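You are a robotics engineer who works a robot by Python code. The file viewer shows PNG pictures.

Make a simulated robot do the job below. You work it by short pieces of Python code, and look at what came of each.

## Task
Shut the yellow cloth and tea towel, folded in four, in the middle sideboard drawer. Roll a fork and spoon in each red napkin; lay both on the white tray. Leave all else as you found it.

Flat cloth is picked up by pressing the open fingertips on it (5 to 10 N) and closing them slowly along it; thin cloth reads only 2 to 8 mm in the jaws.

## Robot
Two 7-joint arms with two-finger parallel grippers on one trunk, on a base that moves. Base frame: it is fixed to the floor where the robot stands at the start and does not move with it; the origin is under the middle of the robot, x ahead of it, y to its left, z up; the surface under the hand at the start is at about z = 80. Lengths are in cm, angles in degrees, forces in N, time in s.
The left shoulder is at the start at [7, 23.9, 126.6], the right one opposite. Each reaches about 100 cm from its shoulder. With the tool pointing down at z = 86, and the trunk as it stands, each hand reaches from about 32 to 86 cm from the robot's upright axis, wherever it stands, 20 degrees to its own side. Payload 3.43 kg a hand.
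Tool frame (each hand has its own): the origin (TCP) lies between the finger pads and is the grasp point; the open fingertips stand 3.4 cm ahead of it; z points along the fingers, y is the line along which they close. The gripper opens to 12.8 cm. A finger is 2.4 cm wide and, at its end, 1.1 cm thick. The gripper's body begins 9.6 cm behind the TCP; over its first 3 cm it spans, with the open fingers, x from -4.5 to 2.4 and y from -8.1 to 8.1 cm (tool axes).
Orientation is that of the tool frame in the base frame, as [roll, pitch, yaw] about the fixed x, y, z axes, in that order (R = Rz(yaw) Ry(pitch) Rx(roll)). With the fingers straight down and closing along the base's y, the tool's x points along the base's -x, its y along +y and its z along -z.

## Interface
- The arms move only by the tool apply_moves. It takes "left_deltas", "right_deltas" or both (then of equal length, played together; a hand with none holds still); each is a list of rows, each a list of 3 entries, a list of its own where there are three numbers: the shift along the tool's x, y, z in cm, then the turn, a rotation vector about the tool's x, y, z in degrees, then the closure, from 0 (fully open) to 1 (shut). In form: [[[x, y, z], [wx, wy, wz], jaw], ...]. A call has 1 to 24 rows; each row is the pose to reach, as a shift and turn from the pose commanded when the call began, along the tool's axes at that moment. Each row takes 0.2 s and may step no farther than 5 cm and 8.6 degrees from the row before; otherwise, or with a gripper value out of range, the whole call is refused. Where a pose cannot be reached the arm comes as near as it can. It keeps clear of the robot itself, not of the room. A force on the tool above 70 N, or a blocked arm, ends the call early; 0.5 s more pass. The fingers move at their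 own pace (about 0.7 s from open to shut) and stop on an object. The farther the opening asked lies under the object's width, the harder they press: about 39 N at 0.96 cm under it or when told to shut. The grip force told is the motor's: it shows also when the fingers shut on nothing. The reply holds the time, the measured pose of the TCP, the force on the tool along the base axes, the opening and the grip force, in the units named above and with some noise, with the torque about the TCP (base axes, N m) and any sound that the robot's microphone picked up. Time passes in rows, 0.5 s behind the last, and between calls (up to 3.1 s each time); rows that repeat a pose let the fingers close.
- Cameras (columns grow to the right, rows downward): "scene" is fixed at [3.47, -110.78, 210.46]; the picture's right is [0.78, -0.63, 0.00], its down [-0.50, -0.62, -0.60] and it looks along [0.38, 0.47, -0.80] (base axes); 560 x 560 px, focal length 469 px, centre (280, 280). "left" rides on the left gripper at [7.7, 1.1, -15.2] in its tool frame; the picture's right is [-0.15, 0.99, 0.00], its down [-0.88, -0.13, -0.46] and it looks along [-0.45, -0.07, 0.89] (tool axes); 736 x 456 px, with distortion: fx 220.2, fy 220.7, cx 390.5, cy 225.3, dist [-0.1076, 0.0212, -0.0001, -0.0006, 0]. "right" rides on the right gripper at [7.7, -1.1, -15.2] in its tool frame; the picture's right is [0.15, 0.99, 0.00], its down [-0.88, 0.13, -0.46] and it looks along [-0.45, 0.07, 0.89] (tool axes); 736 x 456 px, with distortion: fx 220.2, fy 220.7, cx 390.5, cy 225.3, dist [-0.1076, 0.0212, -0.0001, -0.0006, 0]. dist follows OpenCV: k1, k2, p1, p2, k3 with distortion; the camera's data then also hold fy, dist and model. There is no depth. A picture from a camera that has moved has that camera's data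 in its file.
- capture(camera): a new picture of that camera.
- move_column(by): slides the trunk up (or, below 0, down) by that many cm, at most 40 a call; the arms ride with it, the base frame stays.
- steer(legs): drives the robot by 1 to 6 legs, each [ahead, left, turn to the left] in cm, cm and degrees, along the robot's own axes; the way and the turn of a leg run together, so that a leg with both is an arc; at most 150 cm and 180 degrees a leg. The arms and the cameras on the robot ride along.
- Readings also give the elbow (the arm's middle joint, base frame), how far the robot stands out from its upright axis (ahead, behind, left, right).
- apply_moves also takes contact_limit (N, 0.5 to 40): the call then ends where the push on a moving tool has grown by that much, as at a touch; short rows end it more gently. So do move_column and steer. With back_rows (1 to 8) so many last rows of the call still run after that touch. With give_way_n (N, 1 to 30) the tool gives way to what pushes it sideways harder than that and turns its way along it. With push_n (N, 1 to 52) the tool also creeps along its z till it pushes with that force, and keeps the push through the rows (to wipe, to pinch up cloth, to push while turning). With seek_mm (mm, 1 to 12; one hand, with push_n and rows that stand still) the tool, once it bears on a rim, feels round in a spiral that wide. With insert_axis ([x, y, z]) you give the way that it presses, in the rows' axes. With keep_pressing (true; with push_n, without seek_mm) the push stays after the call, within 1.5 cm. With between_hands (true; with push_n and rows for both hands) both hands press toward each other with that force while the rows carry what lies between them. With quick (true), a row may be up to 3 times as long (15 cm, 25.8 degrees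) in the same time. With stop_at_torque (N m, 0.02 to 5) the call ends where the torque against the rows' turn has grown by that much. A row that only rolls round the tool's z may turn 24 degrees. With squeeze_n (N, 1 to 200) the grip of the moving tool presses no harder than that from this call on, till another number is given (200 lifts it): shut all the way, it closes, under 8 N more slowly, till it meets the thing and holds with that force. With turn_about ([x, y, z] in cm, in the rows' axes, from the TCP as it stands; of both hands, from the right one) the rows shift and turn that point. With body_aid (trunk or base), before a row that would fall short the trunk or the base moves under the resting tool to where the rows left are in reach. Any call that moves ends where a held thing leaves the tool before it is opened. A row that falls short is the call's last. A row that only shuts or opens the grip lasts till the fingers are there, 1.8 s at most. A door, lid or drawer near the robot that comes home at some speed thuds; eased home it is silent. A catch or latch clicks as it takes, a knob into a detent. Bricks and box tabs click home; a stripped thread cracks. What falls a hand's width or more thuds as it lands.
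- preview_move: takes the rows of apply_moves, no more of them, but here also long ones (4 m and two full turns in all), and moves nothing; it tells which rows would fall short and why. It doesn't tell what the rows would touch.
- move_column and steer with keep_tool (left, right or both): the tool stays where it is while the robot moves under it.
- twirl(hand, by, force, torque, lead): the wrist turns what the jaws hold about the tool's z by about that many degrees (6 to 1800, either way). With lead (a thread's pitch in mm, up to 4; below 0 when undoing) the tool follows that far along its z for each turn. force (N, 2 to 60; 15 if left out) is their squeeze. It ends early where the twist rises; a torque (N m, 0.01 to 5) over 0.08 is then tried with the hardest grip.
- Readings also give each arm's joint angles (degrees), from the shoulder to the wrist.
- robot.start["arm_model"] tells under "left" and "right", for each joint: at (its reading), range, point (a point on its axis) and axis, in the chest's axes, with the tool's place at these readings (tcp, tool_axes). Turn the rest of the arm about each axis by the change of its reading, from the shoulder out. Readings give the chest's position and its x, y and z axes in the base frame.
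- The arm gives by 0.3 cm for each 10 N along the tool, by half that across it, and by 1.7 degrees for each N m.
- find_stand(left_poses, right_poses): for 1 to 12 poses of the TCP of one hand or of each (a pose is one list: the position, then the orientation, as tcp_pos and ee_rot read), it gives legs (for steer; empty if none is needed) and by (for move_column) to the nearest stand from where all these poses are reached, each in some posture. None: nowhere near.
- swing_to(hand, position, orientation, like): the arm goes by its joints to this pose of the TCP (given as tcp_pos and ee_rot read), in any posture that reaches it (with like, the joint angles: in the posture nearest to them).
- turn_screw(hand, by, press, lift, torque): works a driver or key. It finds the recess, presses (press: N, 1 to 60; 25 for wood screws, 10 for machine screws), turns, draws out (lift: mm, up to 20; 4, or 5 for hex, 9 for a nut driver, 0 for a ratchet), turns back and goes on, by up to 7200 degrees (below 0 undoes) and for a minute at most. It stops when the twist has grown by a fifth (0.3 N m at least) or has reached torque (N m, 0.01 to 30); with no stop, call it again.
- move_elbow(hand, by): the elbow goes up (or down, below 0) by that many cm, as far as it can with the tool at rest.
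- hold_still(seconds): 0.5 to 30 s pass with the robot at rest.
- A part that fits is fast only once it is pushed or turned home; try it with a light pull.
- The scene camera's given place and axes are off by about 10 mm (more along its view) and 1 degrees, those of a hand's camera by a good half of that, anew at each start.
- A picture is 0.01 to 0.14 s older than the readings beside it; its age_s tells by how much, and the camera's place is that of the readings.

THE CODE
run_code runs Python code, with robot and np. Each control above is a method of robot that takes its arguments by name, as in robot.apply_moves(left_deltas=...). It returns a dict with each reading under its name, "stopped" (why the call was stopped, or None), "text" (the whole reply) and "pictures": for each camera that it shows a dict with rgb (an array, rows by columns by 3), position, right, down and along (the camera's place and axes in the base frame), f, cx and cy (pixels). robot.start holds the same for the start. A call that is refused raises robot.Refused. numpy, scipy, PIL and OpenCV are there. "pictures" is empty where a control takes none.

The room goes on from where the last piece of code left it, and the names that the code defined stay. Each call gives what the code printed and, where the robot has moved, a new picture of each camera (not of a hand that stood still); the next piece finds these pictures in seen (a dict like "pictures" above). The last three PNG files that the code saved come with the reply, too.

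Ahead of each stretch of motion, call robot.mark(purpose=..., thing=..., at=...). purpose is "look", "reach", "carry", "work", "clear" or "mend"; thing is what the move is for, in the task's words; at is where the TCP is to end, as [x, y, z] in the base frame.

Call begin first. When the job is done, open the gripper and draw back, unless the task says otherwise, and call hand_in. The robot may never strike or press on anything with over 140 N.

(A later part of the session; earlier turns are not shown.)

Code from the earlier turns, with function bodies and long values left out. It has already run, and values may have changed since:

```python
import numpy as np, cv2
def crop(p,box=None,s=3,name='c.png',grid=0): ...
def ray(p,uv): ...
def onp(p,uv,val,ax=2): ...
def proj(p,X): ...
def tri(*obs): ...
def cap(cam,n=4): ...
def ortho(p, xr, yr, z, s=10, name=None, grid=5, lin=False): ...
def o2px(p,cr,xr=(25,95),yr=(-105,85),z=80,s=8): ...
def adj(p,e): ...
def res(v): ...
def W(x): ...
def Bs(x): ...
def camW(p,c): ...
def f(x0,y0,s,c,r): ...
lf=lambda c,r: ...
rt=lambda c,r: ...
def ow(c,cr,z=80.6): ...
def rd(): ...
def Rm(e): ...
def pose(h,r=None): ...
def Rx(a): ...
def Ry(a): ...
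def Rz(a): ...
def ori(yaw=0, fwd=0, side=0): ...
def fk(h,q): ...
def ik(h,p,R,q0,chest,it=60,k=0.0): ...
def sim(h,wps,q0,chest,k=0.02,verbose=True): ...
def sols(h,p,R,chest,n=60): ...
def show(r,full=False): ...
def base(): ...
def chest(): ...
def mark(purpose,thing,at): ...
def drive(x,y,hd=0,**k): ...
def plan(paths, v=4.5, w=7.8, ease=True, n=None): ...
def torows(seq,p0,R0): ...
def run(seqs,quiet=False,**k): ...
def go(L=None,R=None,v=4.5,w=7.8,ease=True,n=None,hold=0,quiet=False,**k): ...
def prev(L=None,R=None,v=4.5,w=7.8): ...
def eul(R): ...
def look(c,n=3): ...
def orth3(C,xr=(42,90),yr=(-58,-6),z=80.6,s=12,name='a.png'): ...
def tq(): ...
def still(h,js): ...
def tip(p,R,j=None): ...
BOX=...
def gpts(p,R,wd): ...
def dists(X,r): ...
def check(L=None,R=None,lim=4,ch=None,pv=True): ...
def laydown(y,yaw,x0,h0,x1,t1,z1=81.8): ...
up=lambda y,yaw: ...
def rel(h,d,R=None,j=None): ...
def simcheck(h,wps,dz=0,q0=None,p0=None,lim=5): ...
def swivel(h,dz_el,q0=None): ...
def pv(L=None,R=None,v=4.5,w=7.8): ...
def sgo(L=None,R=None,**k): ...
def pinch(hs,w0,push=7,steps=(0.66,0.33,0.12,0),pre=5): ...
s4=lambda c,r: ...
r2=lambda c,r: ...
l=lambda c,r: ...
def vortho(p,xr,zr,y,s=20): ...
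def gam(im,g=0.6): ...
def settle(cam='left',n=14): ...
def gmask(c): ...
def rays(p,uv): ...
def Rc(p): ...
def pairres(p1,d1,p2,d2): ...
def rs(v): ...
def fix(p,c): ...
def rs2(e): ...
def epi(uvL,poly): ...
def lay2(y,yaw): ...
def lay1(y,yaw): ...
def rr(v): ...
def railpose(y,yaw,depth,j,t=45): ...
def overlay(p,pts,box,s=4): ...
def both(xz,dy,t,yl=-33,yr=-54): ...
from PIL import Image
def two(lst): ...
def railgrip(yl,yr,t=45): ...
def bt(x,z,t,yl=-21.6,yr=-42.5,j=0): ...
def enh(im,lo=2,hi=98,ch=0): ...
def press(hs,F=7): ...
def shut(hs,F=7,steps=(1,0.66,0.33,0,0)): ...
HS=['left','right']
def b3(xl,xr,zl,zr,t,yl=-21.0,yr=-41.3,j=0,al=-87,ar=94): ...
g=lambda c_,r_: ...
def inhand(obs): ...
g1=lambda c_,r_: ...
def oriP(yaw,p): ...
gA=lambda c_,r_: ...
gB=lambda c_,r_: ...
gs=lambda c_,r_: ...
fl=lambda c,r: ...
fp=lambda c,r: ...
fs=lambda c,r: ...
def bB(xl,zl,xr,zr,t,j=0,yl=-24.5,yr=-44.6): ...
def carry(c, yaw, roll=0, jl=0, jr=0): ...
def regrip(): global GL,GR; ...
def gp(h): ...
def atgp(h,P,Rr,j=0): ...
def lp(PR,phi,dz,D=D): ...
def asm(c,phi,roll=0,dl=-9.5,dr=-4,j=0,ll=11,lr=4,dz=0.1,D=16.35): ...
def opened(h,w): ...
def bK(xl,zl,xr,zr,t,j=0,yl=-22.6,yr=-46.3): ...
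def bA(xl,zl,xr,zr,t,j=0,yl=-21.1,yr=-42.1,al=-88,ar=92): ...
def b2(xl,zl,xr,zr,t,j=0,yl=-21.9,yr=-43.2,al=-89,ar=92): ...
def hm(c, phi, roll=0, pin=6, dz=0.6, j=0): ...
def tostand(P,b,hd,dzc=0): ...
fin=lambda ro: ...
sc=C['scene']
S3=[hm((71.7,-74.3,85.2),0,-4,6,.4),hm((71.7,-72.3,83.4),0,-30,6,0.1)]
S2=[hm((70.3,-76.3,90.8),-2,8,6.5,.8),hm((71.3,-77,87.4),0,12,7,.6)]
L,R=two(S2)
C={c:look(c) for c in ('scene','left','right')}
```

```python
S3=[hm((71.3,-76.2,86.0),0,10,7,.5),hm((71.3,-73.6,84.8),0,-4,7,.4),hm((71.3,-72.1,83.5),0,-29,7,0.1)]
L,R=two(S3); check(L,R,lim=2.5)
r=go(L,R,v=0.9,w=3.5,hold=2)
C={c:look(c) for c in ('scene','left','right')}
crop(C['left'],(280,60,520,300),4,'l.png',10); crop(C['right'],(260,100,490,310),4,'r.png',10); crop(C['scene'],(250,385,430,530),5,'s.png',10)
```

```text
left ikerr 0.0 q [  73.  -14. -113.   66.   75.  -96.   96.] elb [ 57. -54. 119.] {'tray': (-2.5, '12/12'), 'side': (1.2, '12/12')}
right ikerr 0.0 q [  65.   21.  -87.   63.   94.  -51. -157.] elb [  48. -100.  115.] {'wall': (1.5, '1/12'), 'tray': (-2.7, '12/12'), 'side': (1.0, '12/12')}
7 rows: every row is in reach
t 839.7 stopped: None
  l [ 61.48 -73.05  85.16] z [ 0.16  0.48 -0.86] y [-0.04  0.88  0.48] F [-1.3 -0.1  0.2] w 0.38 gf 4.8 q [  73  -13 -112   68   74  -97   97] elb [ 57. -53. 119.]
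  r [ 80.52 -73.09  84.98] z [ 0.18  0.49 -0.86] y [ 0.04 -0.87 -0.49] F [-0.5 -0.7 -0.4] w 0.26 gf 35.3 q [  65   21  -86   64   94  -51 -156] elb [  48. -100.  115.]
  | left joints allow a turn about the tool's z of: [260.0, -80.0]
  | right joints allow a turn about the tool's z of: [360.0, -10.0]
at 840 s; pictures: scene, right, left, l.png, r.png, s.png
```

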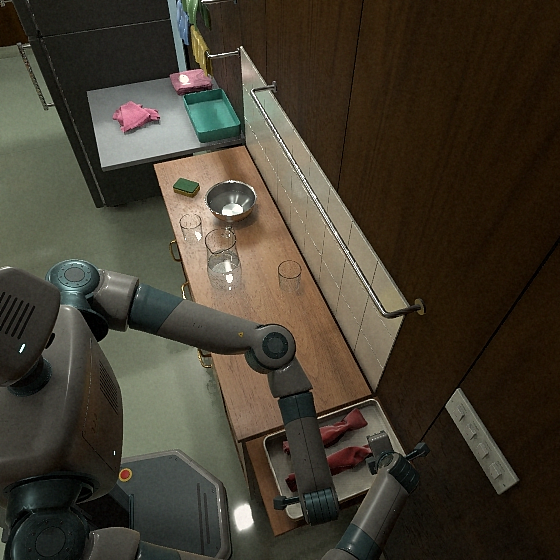

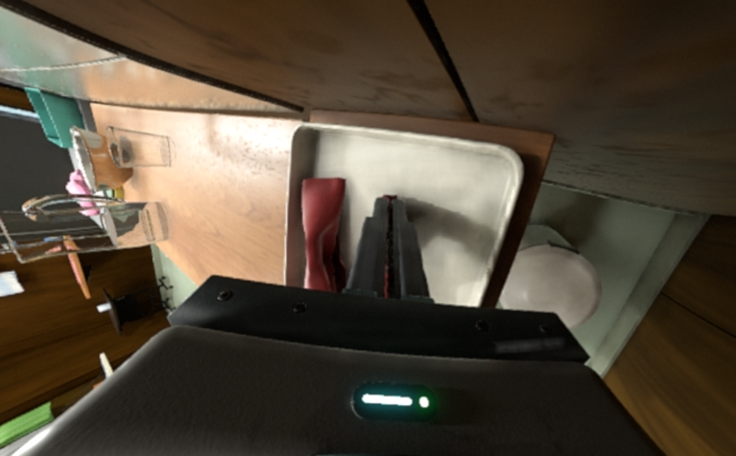

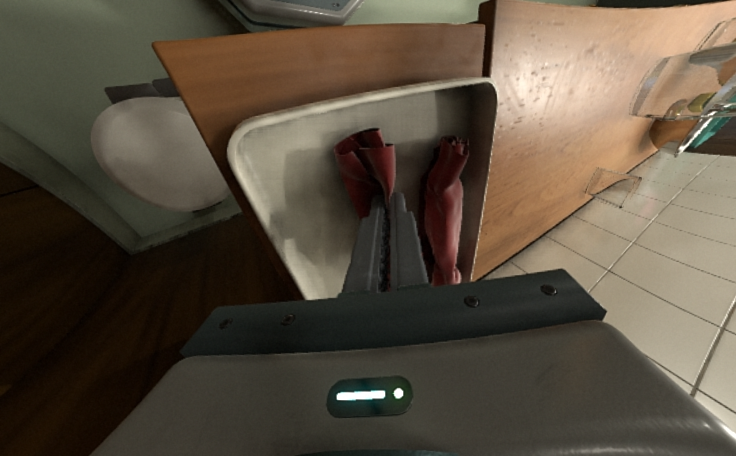

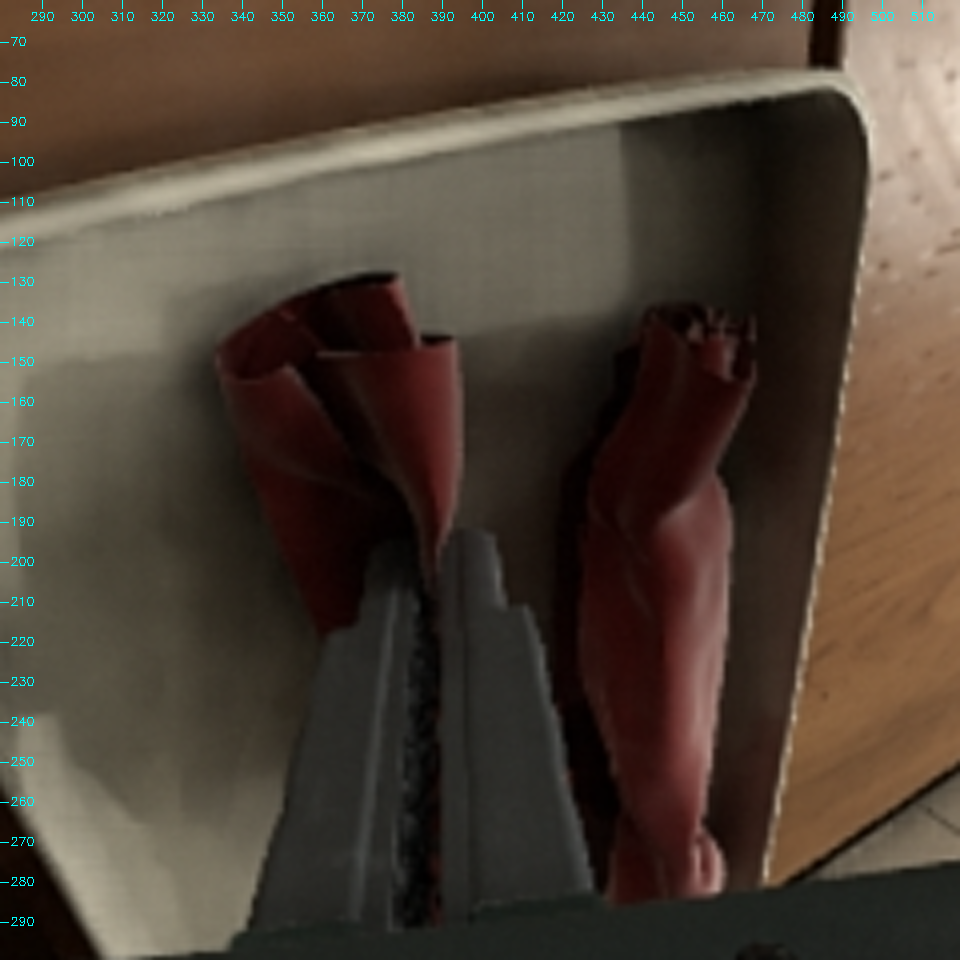

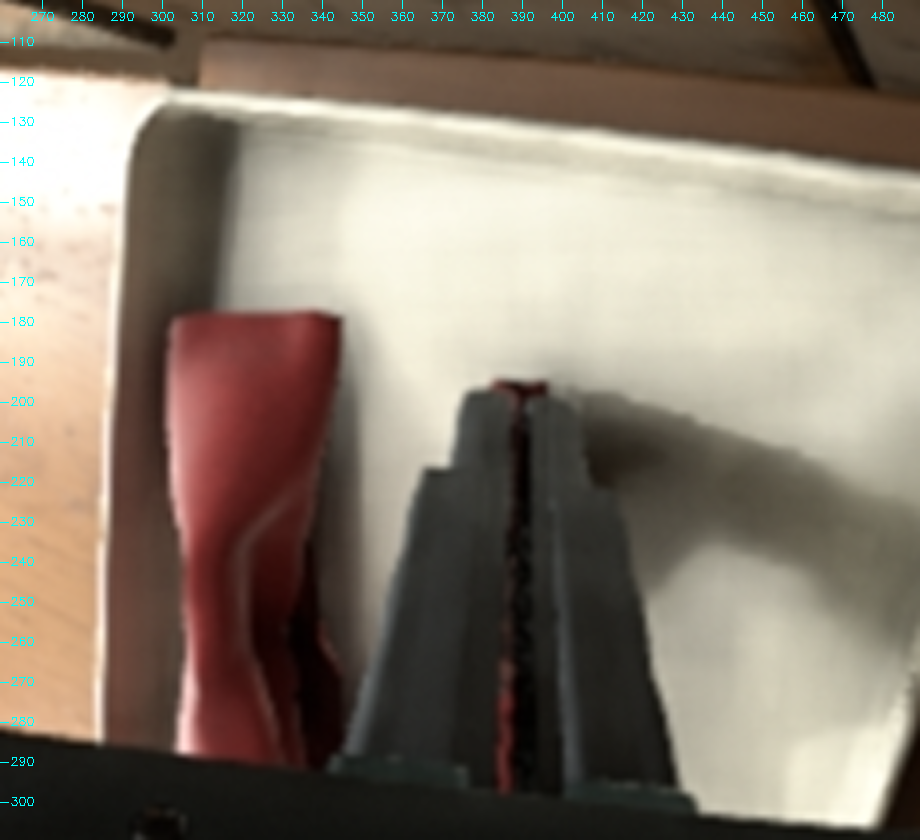

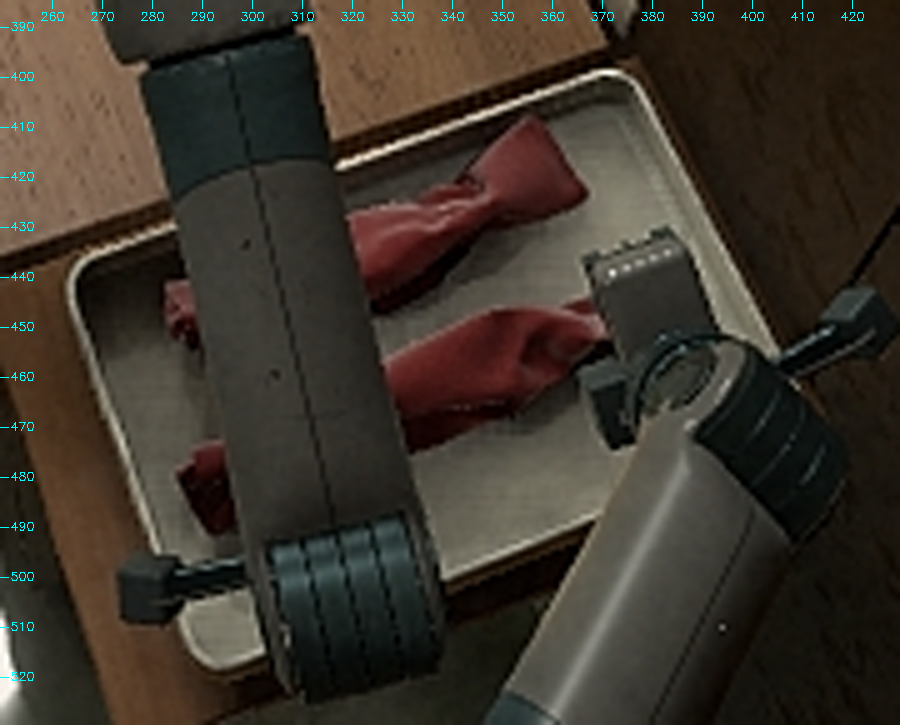

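```python
L,R=two([hm((71.3,-72.0,83.1),0,-31,7,0.1)]); r=go(L,R,v=0.5,w=2,quiet=True); print(r['stopped'],[np.round(W(rd()[h+'_contact_force']),1) for h in HS])
mark('clear','red napkin',(60.4,-75.5,91.5))
O={h:opened(h,2.0) for h in HS}
Wd={h:[(O[h][0]-3*O[h][1][:,2],O[h][1],2.0),(O[h][0]-6.5*O[h][1][:,2]+[0,0.4,0.6],Rx(-5)@O[h][1],2.2)] for h in HS}
check([O['left']]+Wd['left'],[O['right']]+Wd['right'],lim=2.5)
```

```text
None [array([-0.6, -0.8,  2.2]), array([-0.4, -0.9,  0. ])]
left ikerr 0.0 q [  77.  -13. -108.   72.   77. -100.   99.] elb [ 58. -54. 123.] {'tray': (-2.8, '1/5'), 'side': (0.9, '1/5')}
right ikerr 0.0 q [  70.   26.  -88.   73.   91.  -55. -148.] elb [  47. -104.  119.] {'wall': (1.6, '1/5'), 'tray': (-3.0, '1/5'), 'side': (0.7, '1/5')}
3 rows: every row is in reach
at 841 s; pictures: scene, right, left
```

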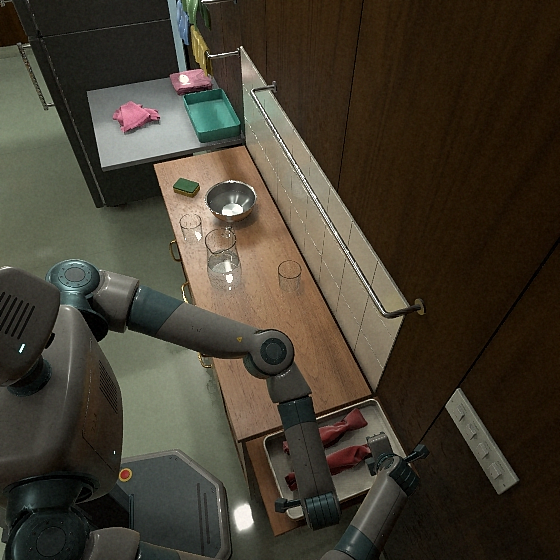

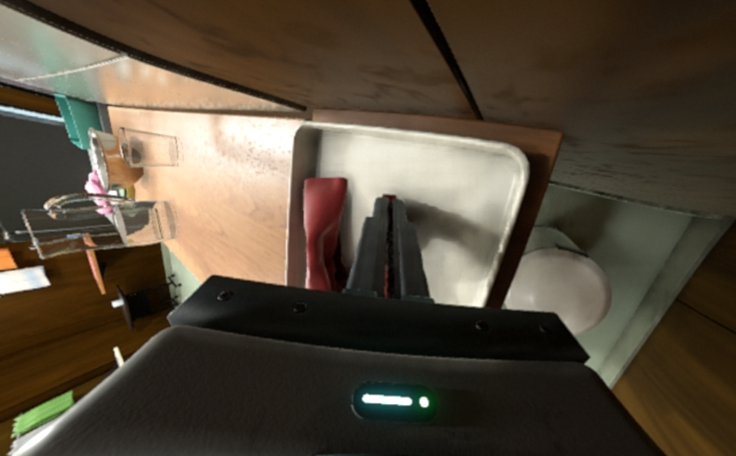

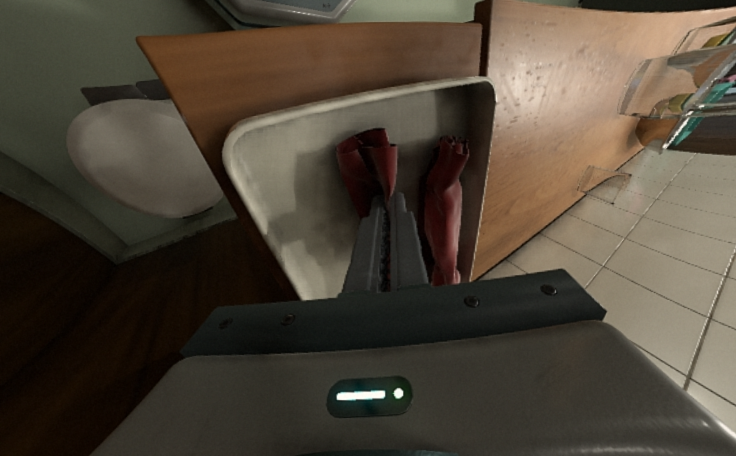

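```python
r=go([O['left']],[O['right']],n=2,hold=1,quiet=True); print(r['stopped'],[rd()[h+'_gripper_width'] for h in HS])
r=go(Wd['left'],Wd['right'],v=1.4,w=3)
settle('left')
C={c:look(c) for c in ('scene','left','right')}
crop(C['left'],(280,80,520,300),4,'l.png',10); crop(C['right'],(280,100,490,310),4,'r.png',10); crop(C['scene'],(250,385,430,530),5,'s.png',10)
```

```text
None [1.98, 1.98]
t 843.5 stopped: None
  l [ 60.55 -75.38  91.15] z [ 0.15  0.44 -0.88] y [-0.04  0.9   0.44] F [-2.1  0.2  0.6] w 2.27 gf 0.1 q [  78  -13 -108   73   78 -100   99] elb [ 58. -54. 123.]
  r [ 79.26 -75.34  91.01] z [ 0.18  0.44 -0.88] y [ 0.04 -0.9  -0.44] F [-0.2 -0.5 -1.2] w 2.27 gf 0.0 q [  71   27  -88   74   91  -55 -147] elb [  47. -104.  120.]
  | left joints allow a turn about the tool's z of: [270.0, -80.0]
  | right joints allow a turn about the tool's z of: [320.0, -20.0]
settle 1 0 None
at 843 s; pictures: scene, right, left, l.png, r.png, s.png
```

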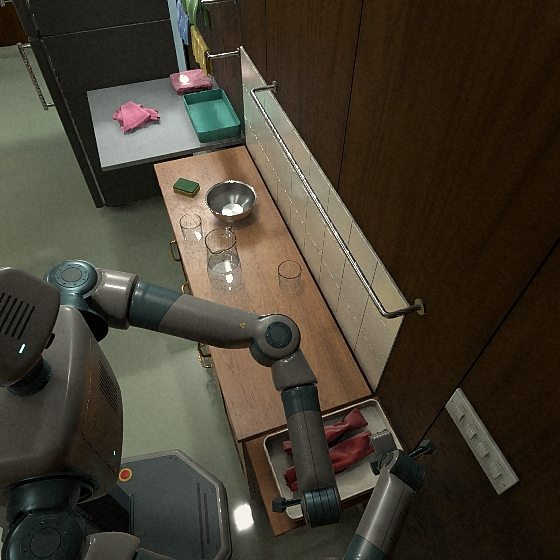

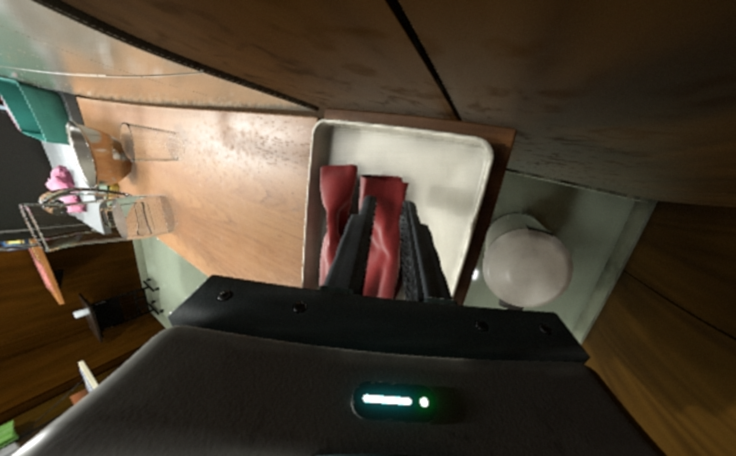

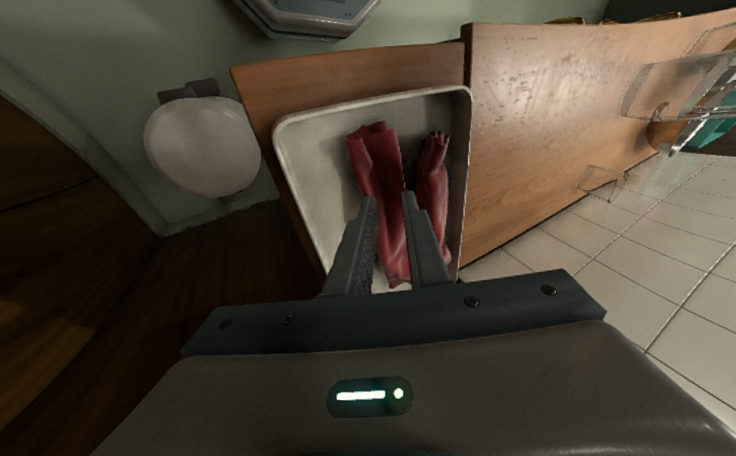

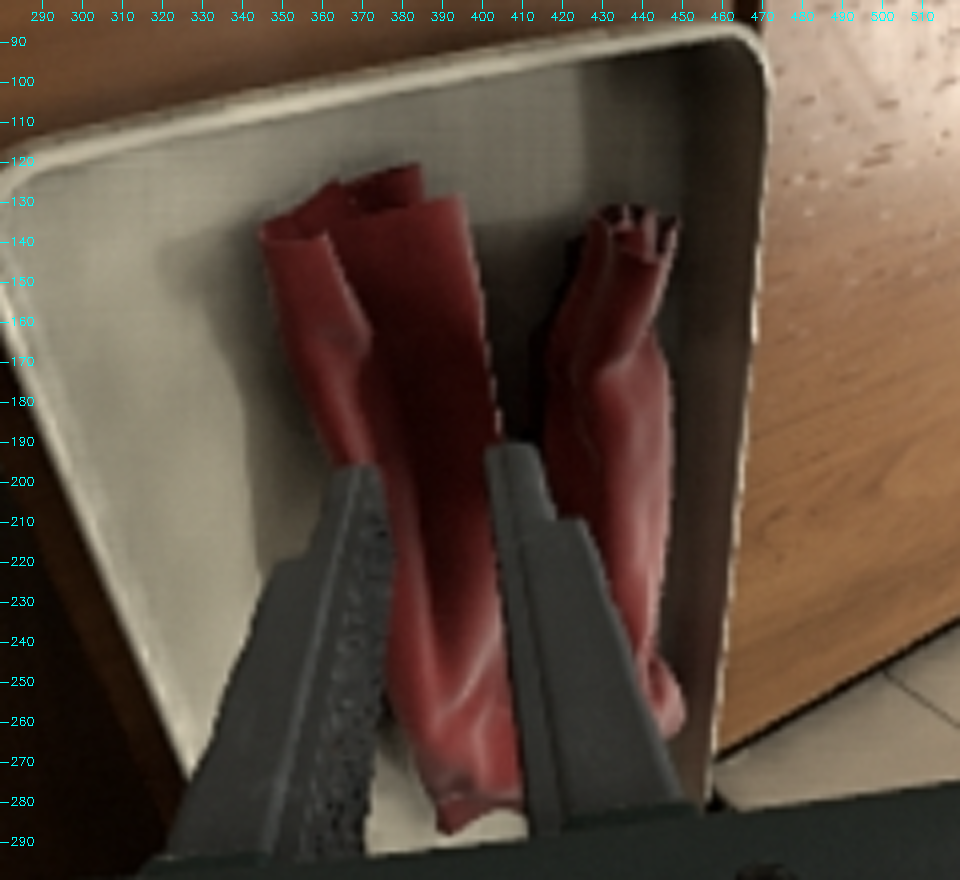

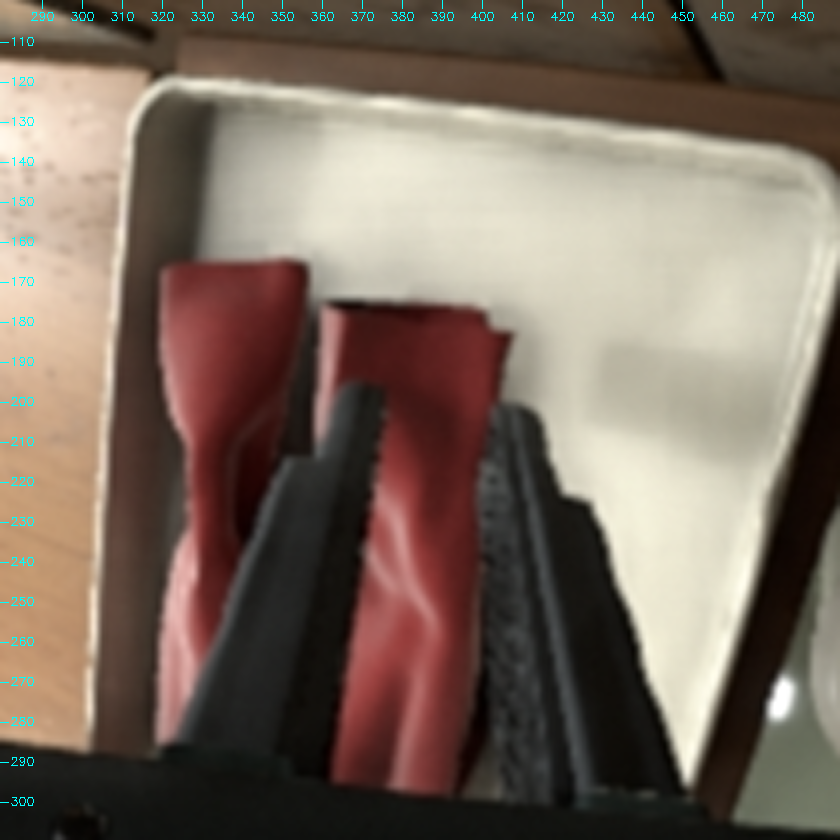

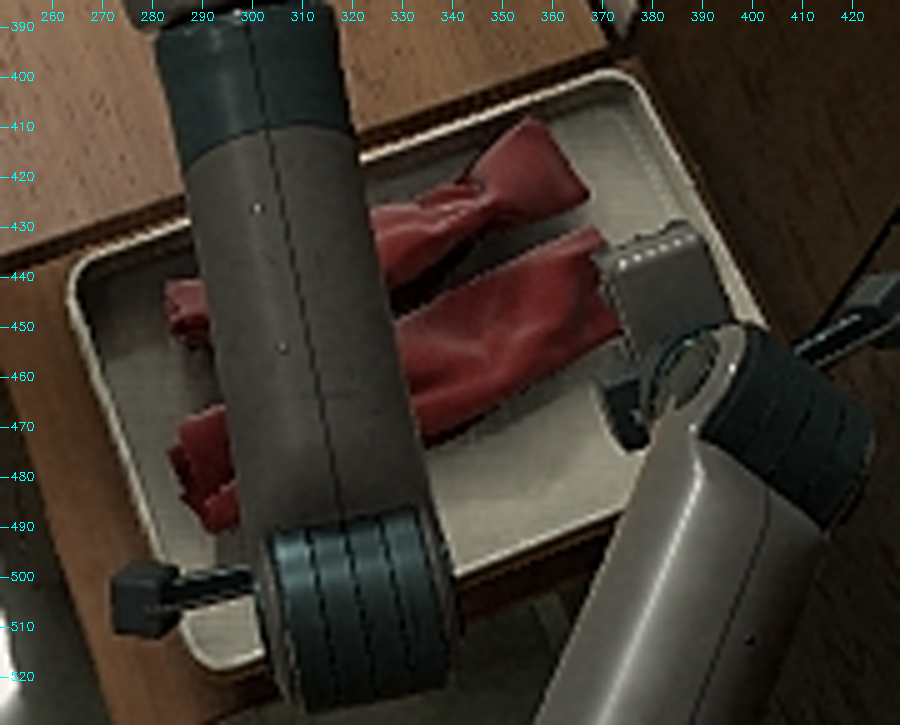

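```python
L=[((57,-71,97),Rx(14)@oriP(-3,9),7),((50,-59,102),oriP(-20,8),12.8)]
R=[((75,-79,96),Rx(14)@oriP(175,-10),7),((62,-90,101),oriP(150,-5),12.8)]
check(L,R)
```

```text
left ikerr 0.0 q [ 84.  22. -99. 136.  71. -88. 105.] elb [ 63. -29. 128.] {'tray': (3.6, '1/15')}
right ikerr 0.0 q [ 87.  46. -99. 113.  78. -81. -92.] elb [  40. -115.  130.] {'wall': (3.1, '1/15'), 'tray': (3.4, '1/15')}
7 rows: every row is in reach
at 843 s; pictures: scene
```

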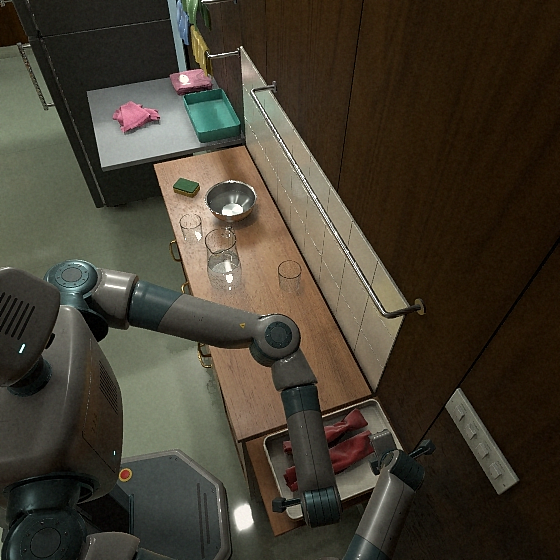

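```python
mark('clear','red napkin',(50,-59,102))
r=go(L,R,v=3.5,w=6.5)
C={c:look(c) for c in ('scene','left','right')}
orth3(C,(50,92),(-85,-55),82,17,'a.png')
crop(C['scene'],(250,385,430,530),6,'s.png')
crop(C['left'],(150,120,400,330),4,'l.png')
```

```text
t 845.8 stopped: None
  l [ 49.89 -58.94 101.99] z [ 0.13 -0.05 -0.99] y [ 0.34  0.94 -0.01] F [0.1 0.1 0.4] w 12.77 gf 0.0 q [ 84  22 -99 137  70 -89 106] elb [ 63. -28. 128.]
  r [ 61.92 -89.91 100.97] z [ 0.08 -0.05 -1.  ] y [-0.5  -0.87  0.  ] F [ 0.8 -0.5  0.6] w 12.8 gf 0.0 q [ 87  46 -98 114  78 -81 -91] elb [  39. -115.  130.]
  | left joints allow a turn about the tool's z of: [310.0, -70.0]
  | right joints allow a turn about the tool's z of: [270.0, -80.0]
at 846 s; pictures: scene, right, left, a.png, s.png, l.png
```

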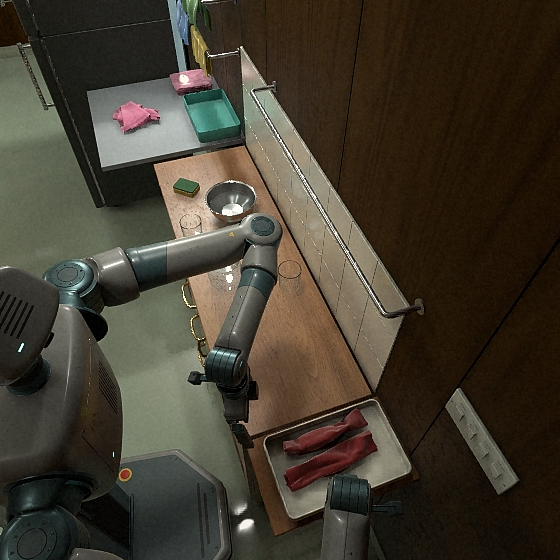

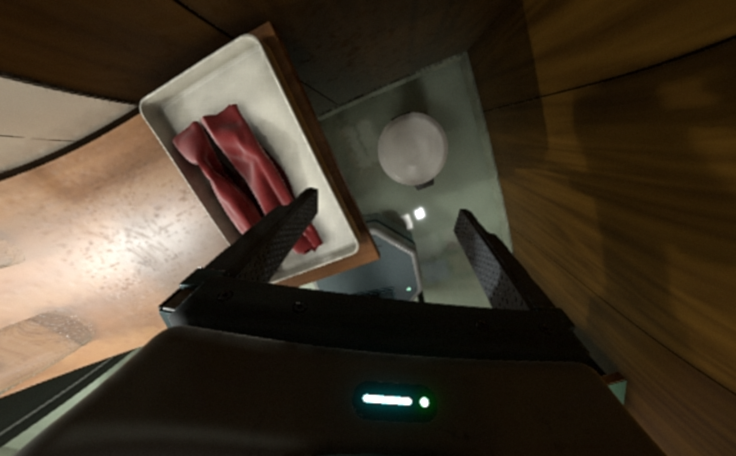

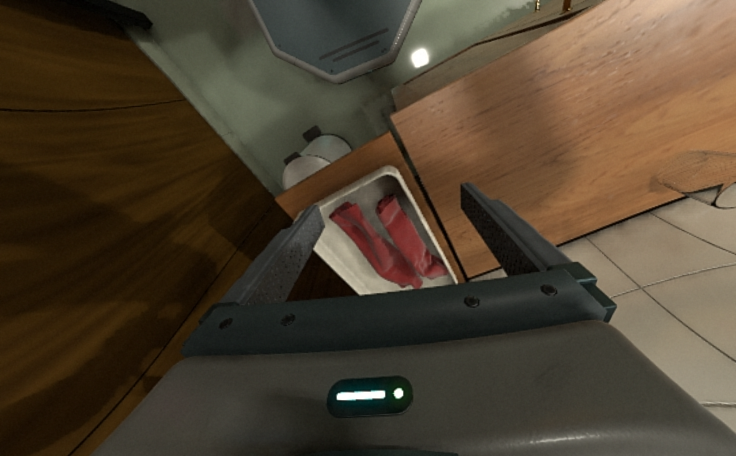

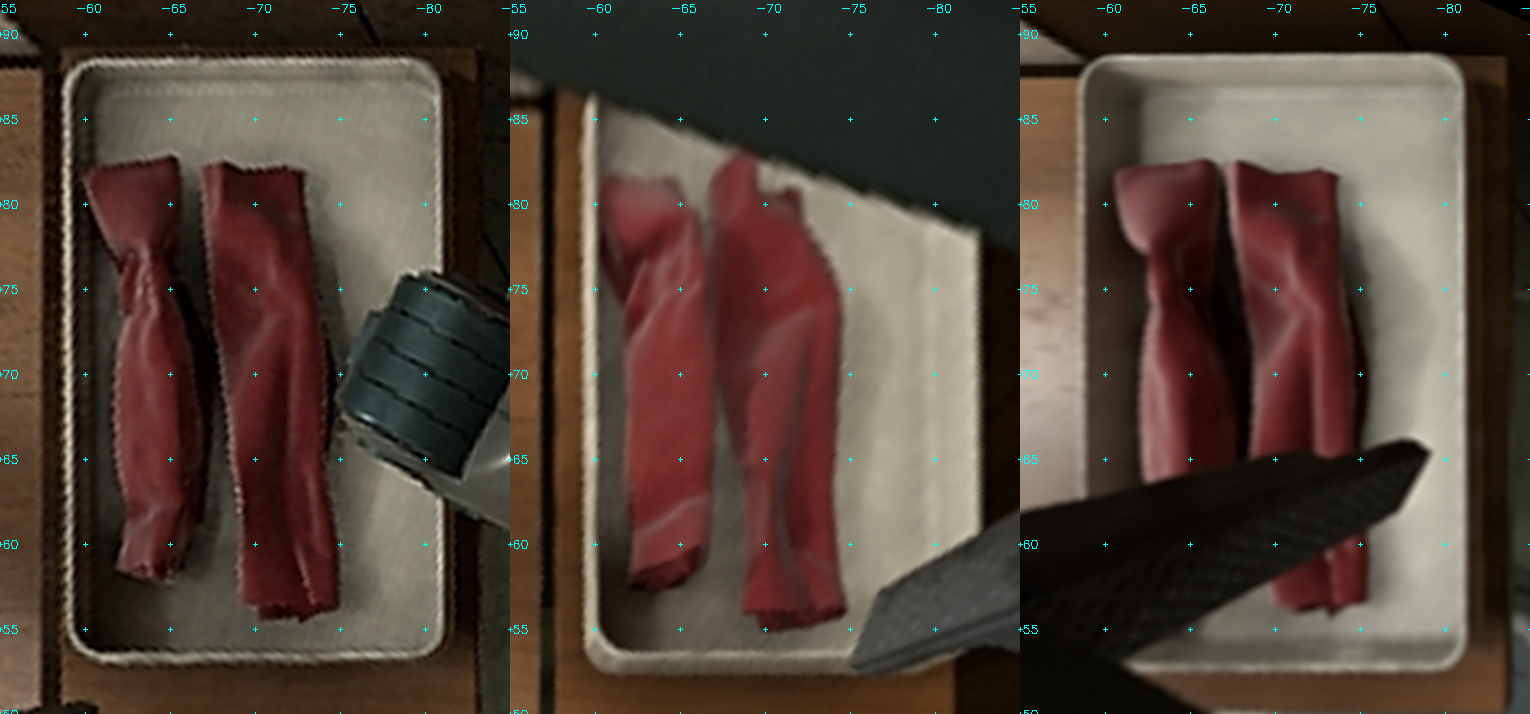

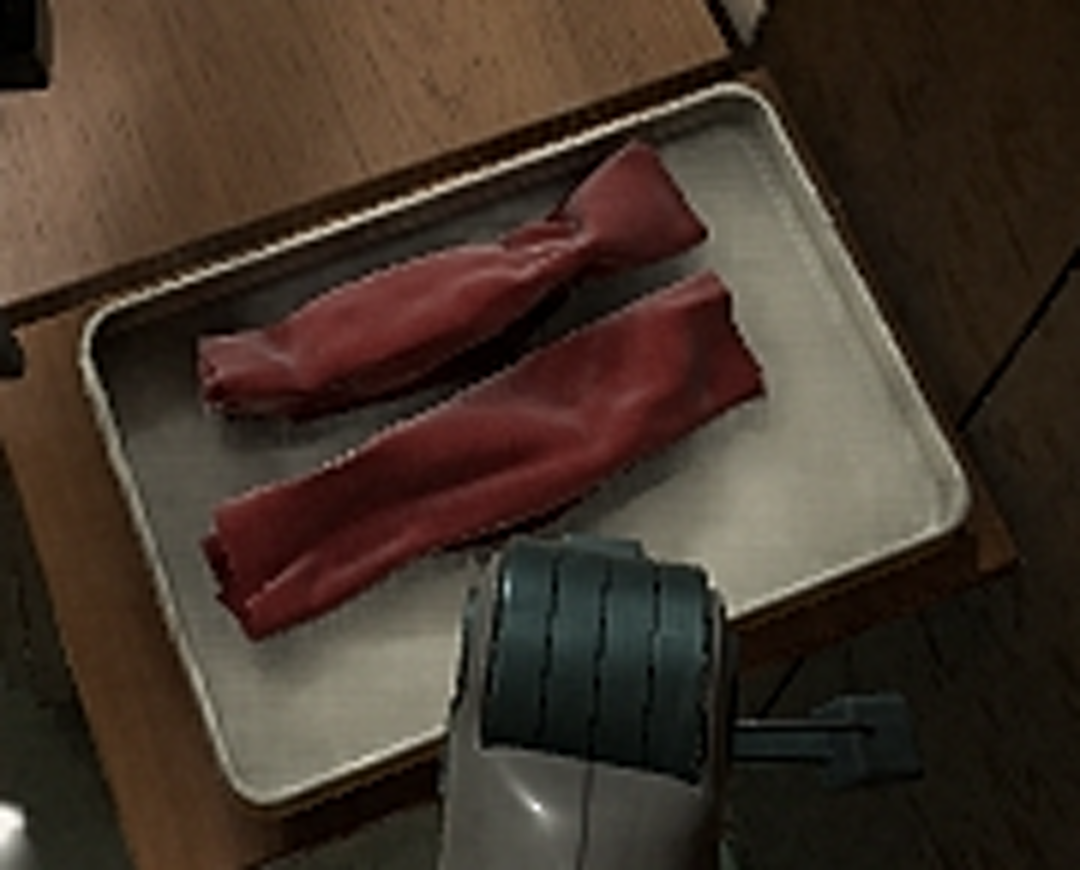

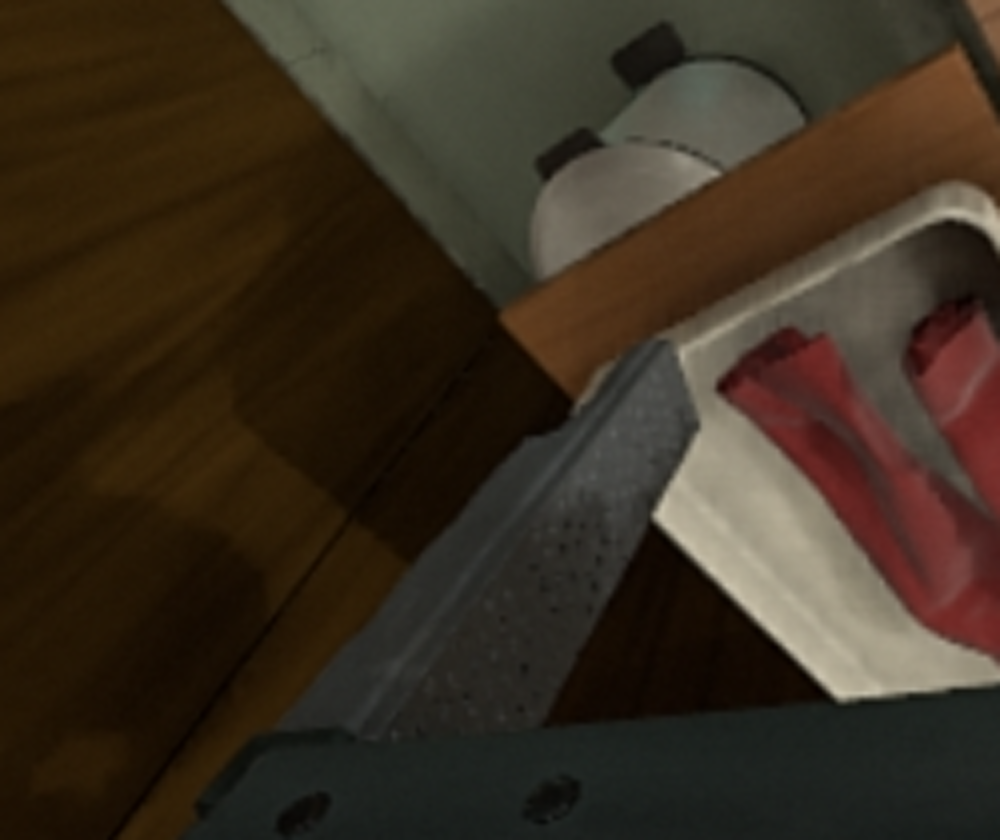

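```python
a=robot.start['pictures']['scene']['rgb']; b=C['scene']['rgb']
Image.fromarray(np.hstack([cv2.resize(x[0:550,70:530],None,fx=1.8,fy=1.8,interpolation=cv2.INTER_CUBIC) for x in (a,b)])).save('a.png')
crop(C['left'],(360,0,736,230),3,'l.png')
```

```text
at 846 s; pictures: a.png, l.png
```

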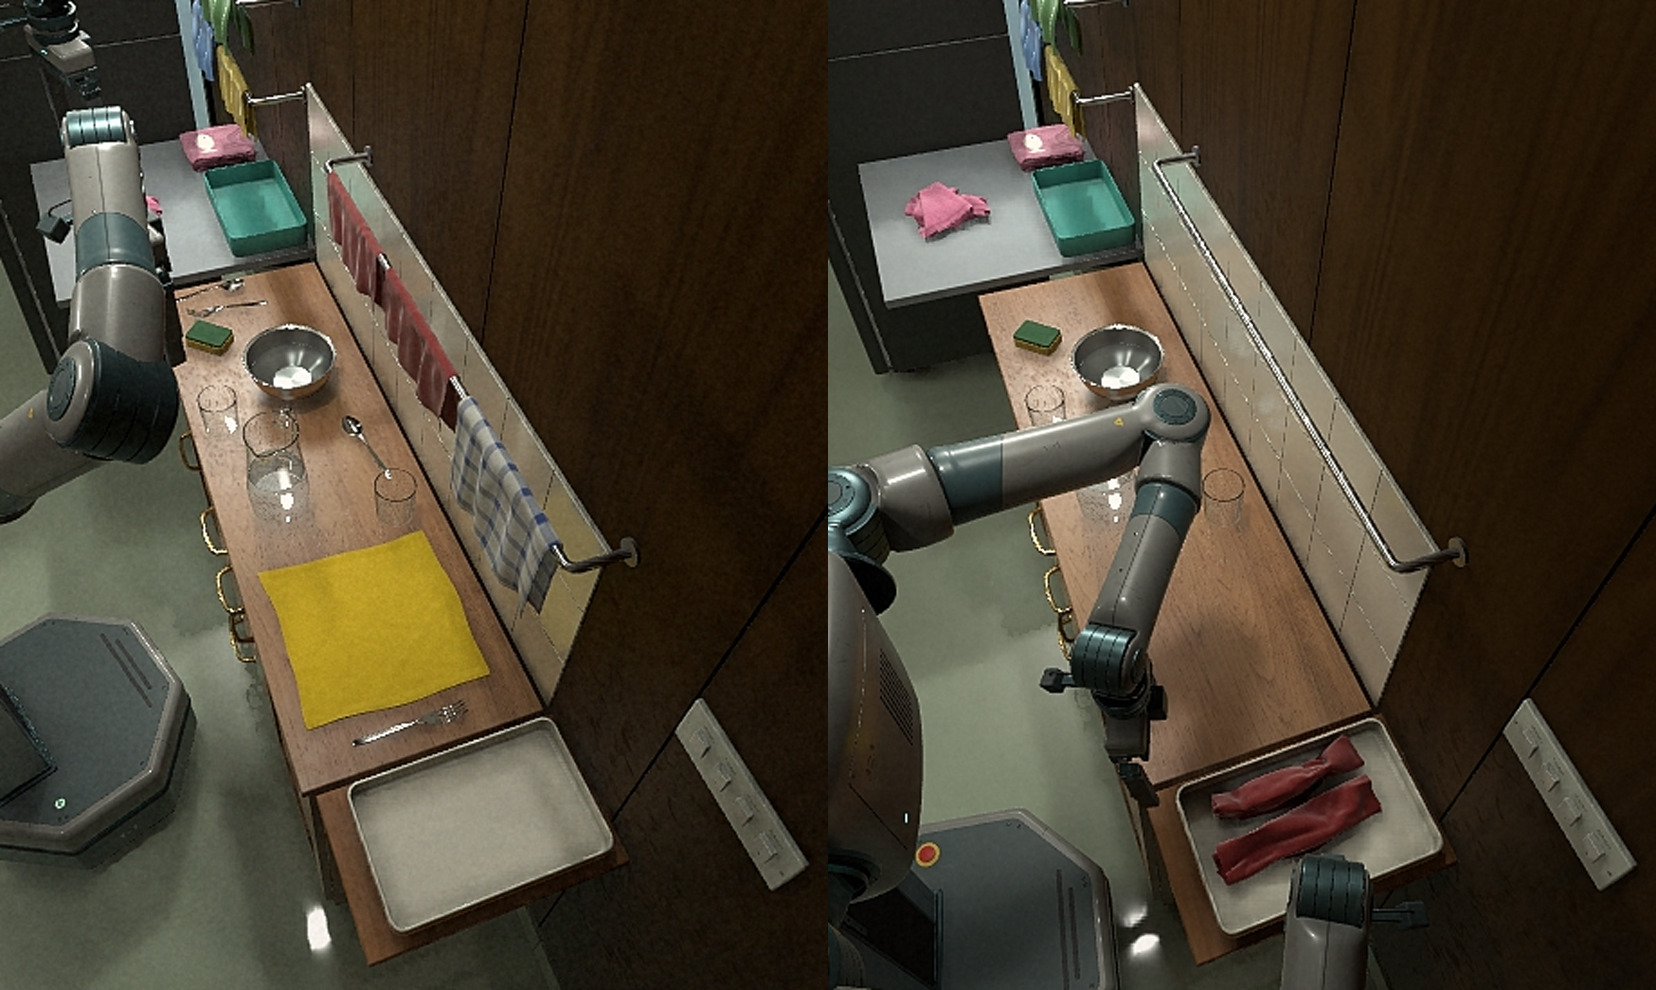

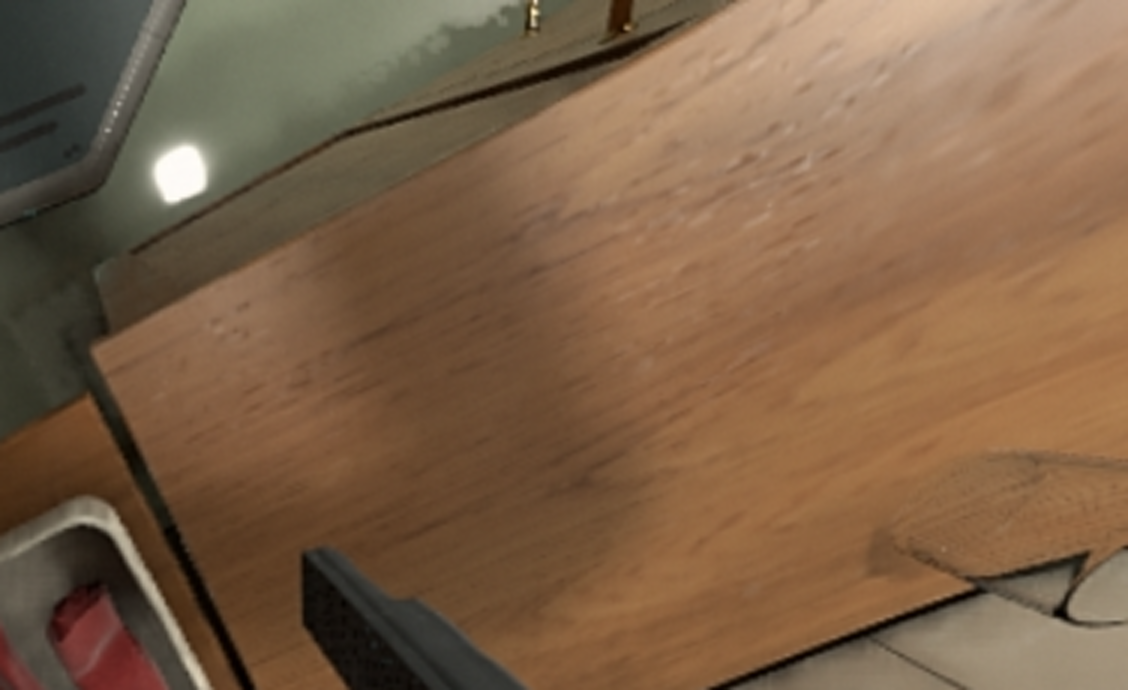

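Request:
hand_in()

```text
Handed in.
```

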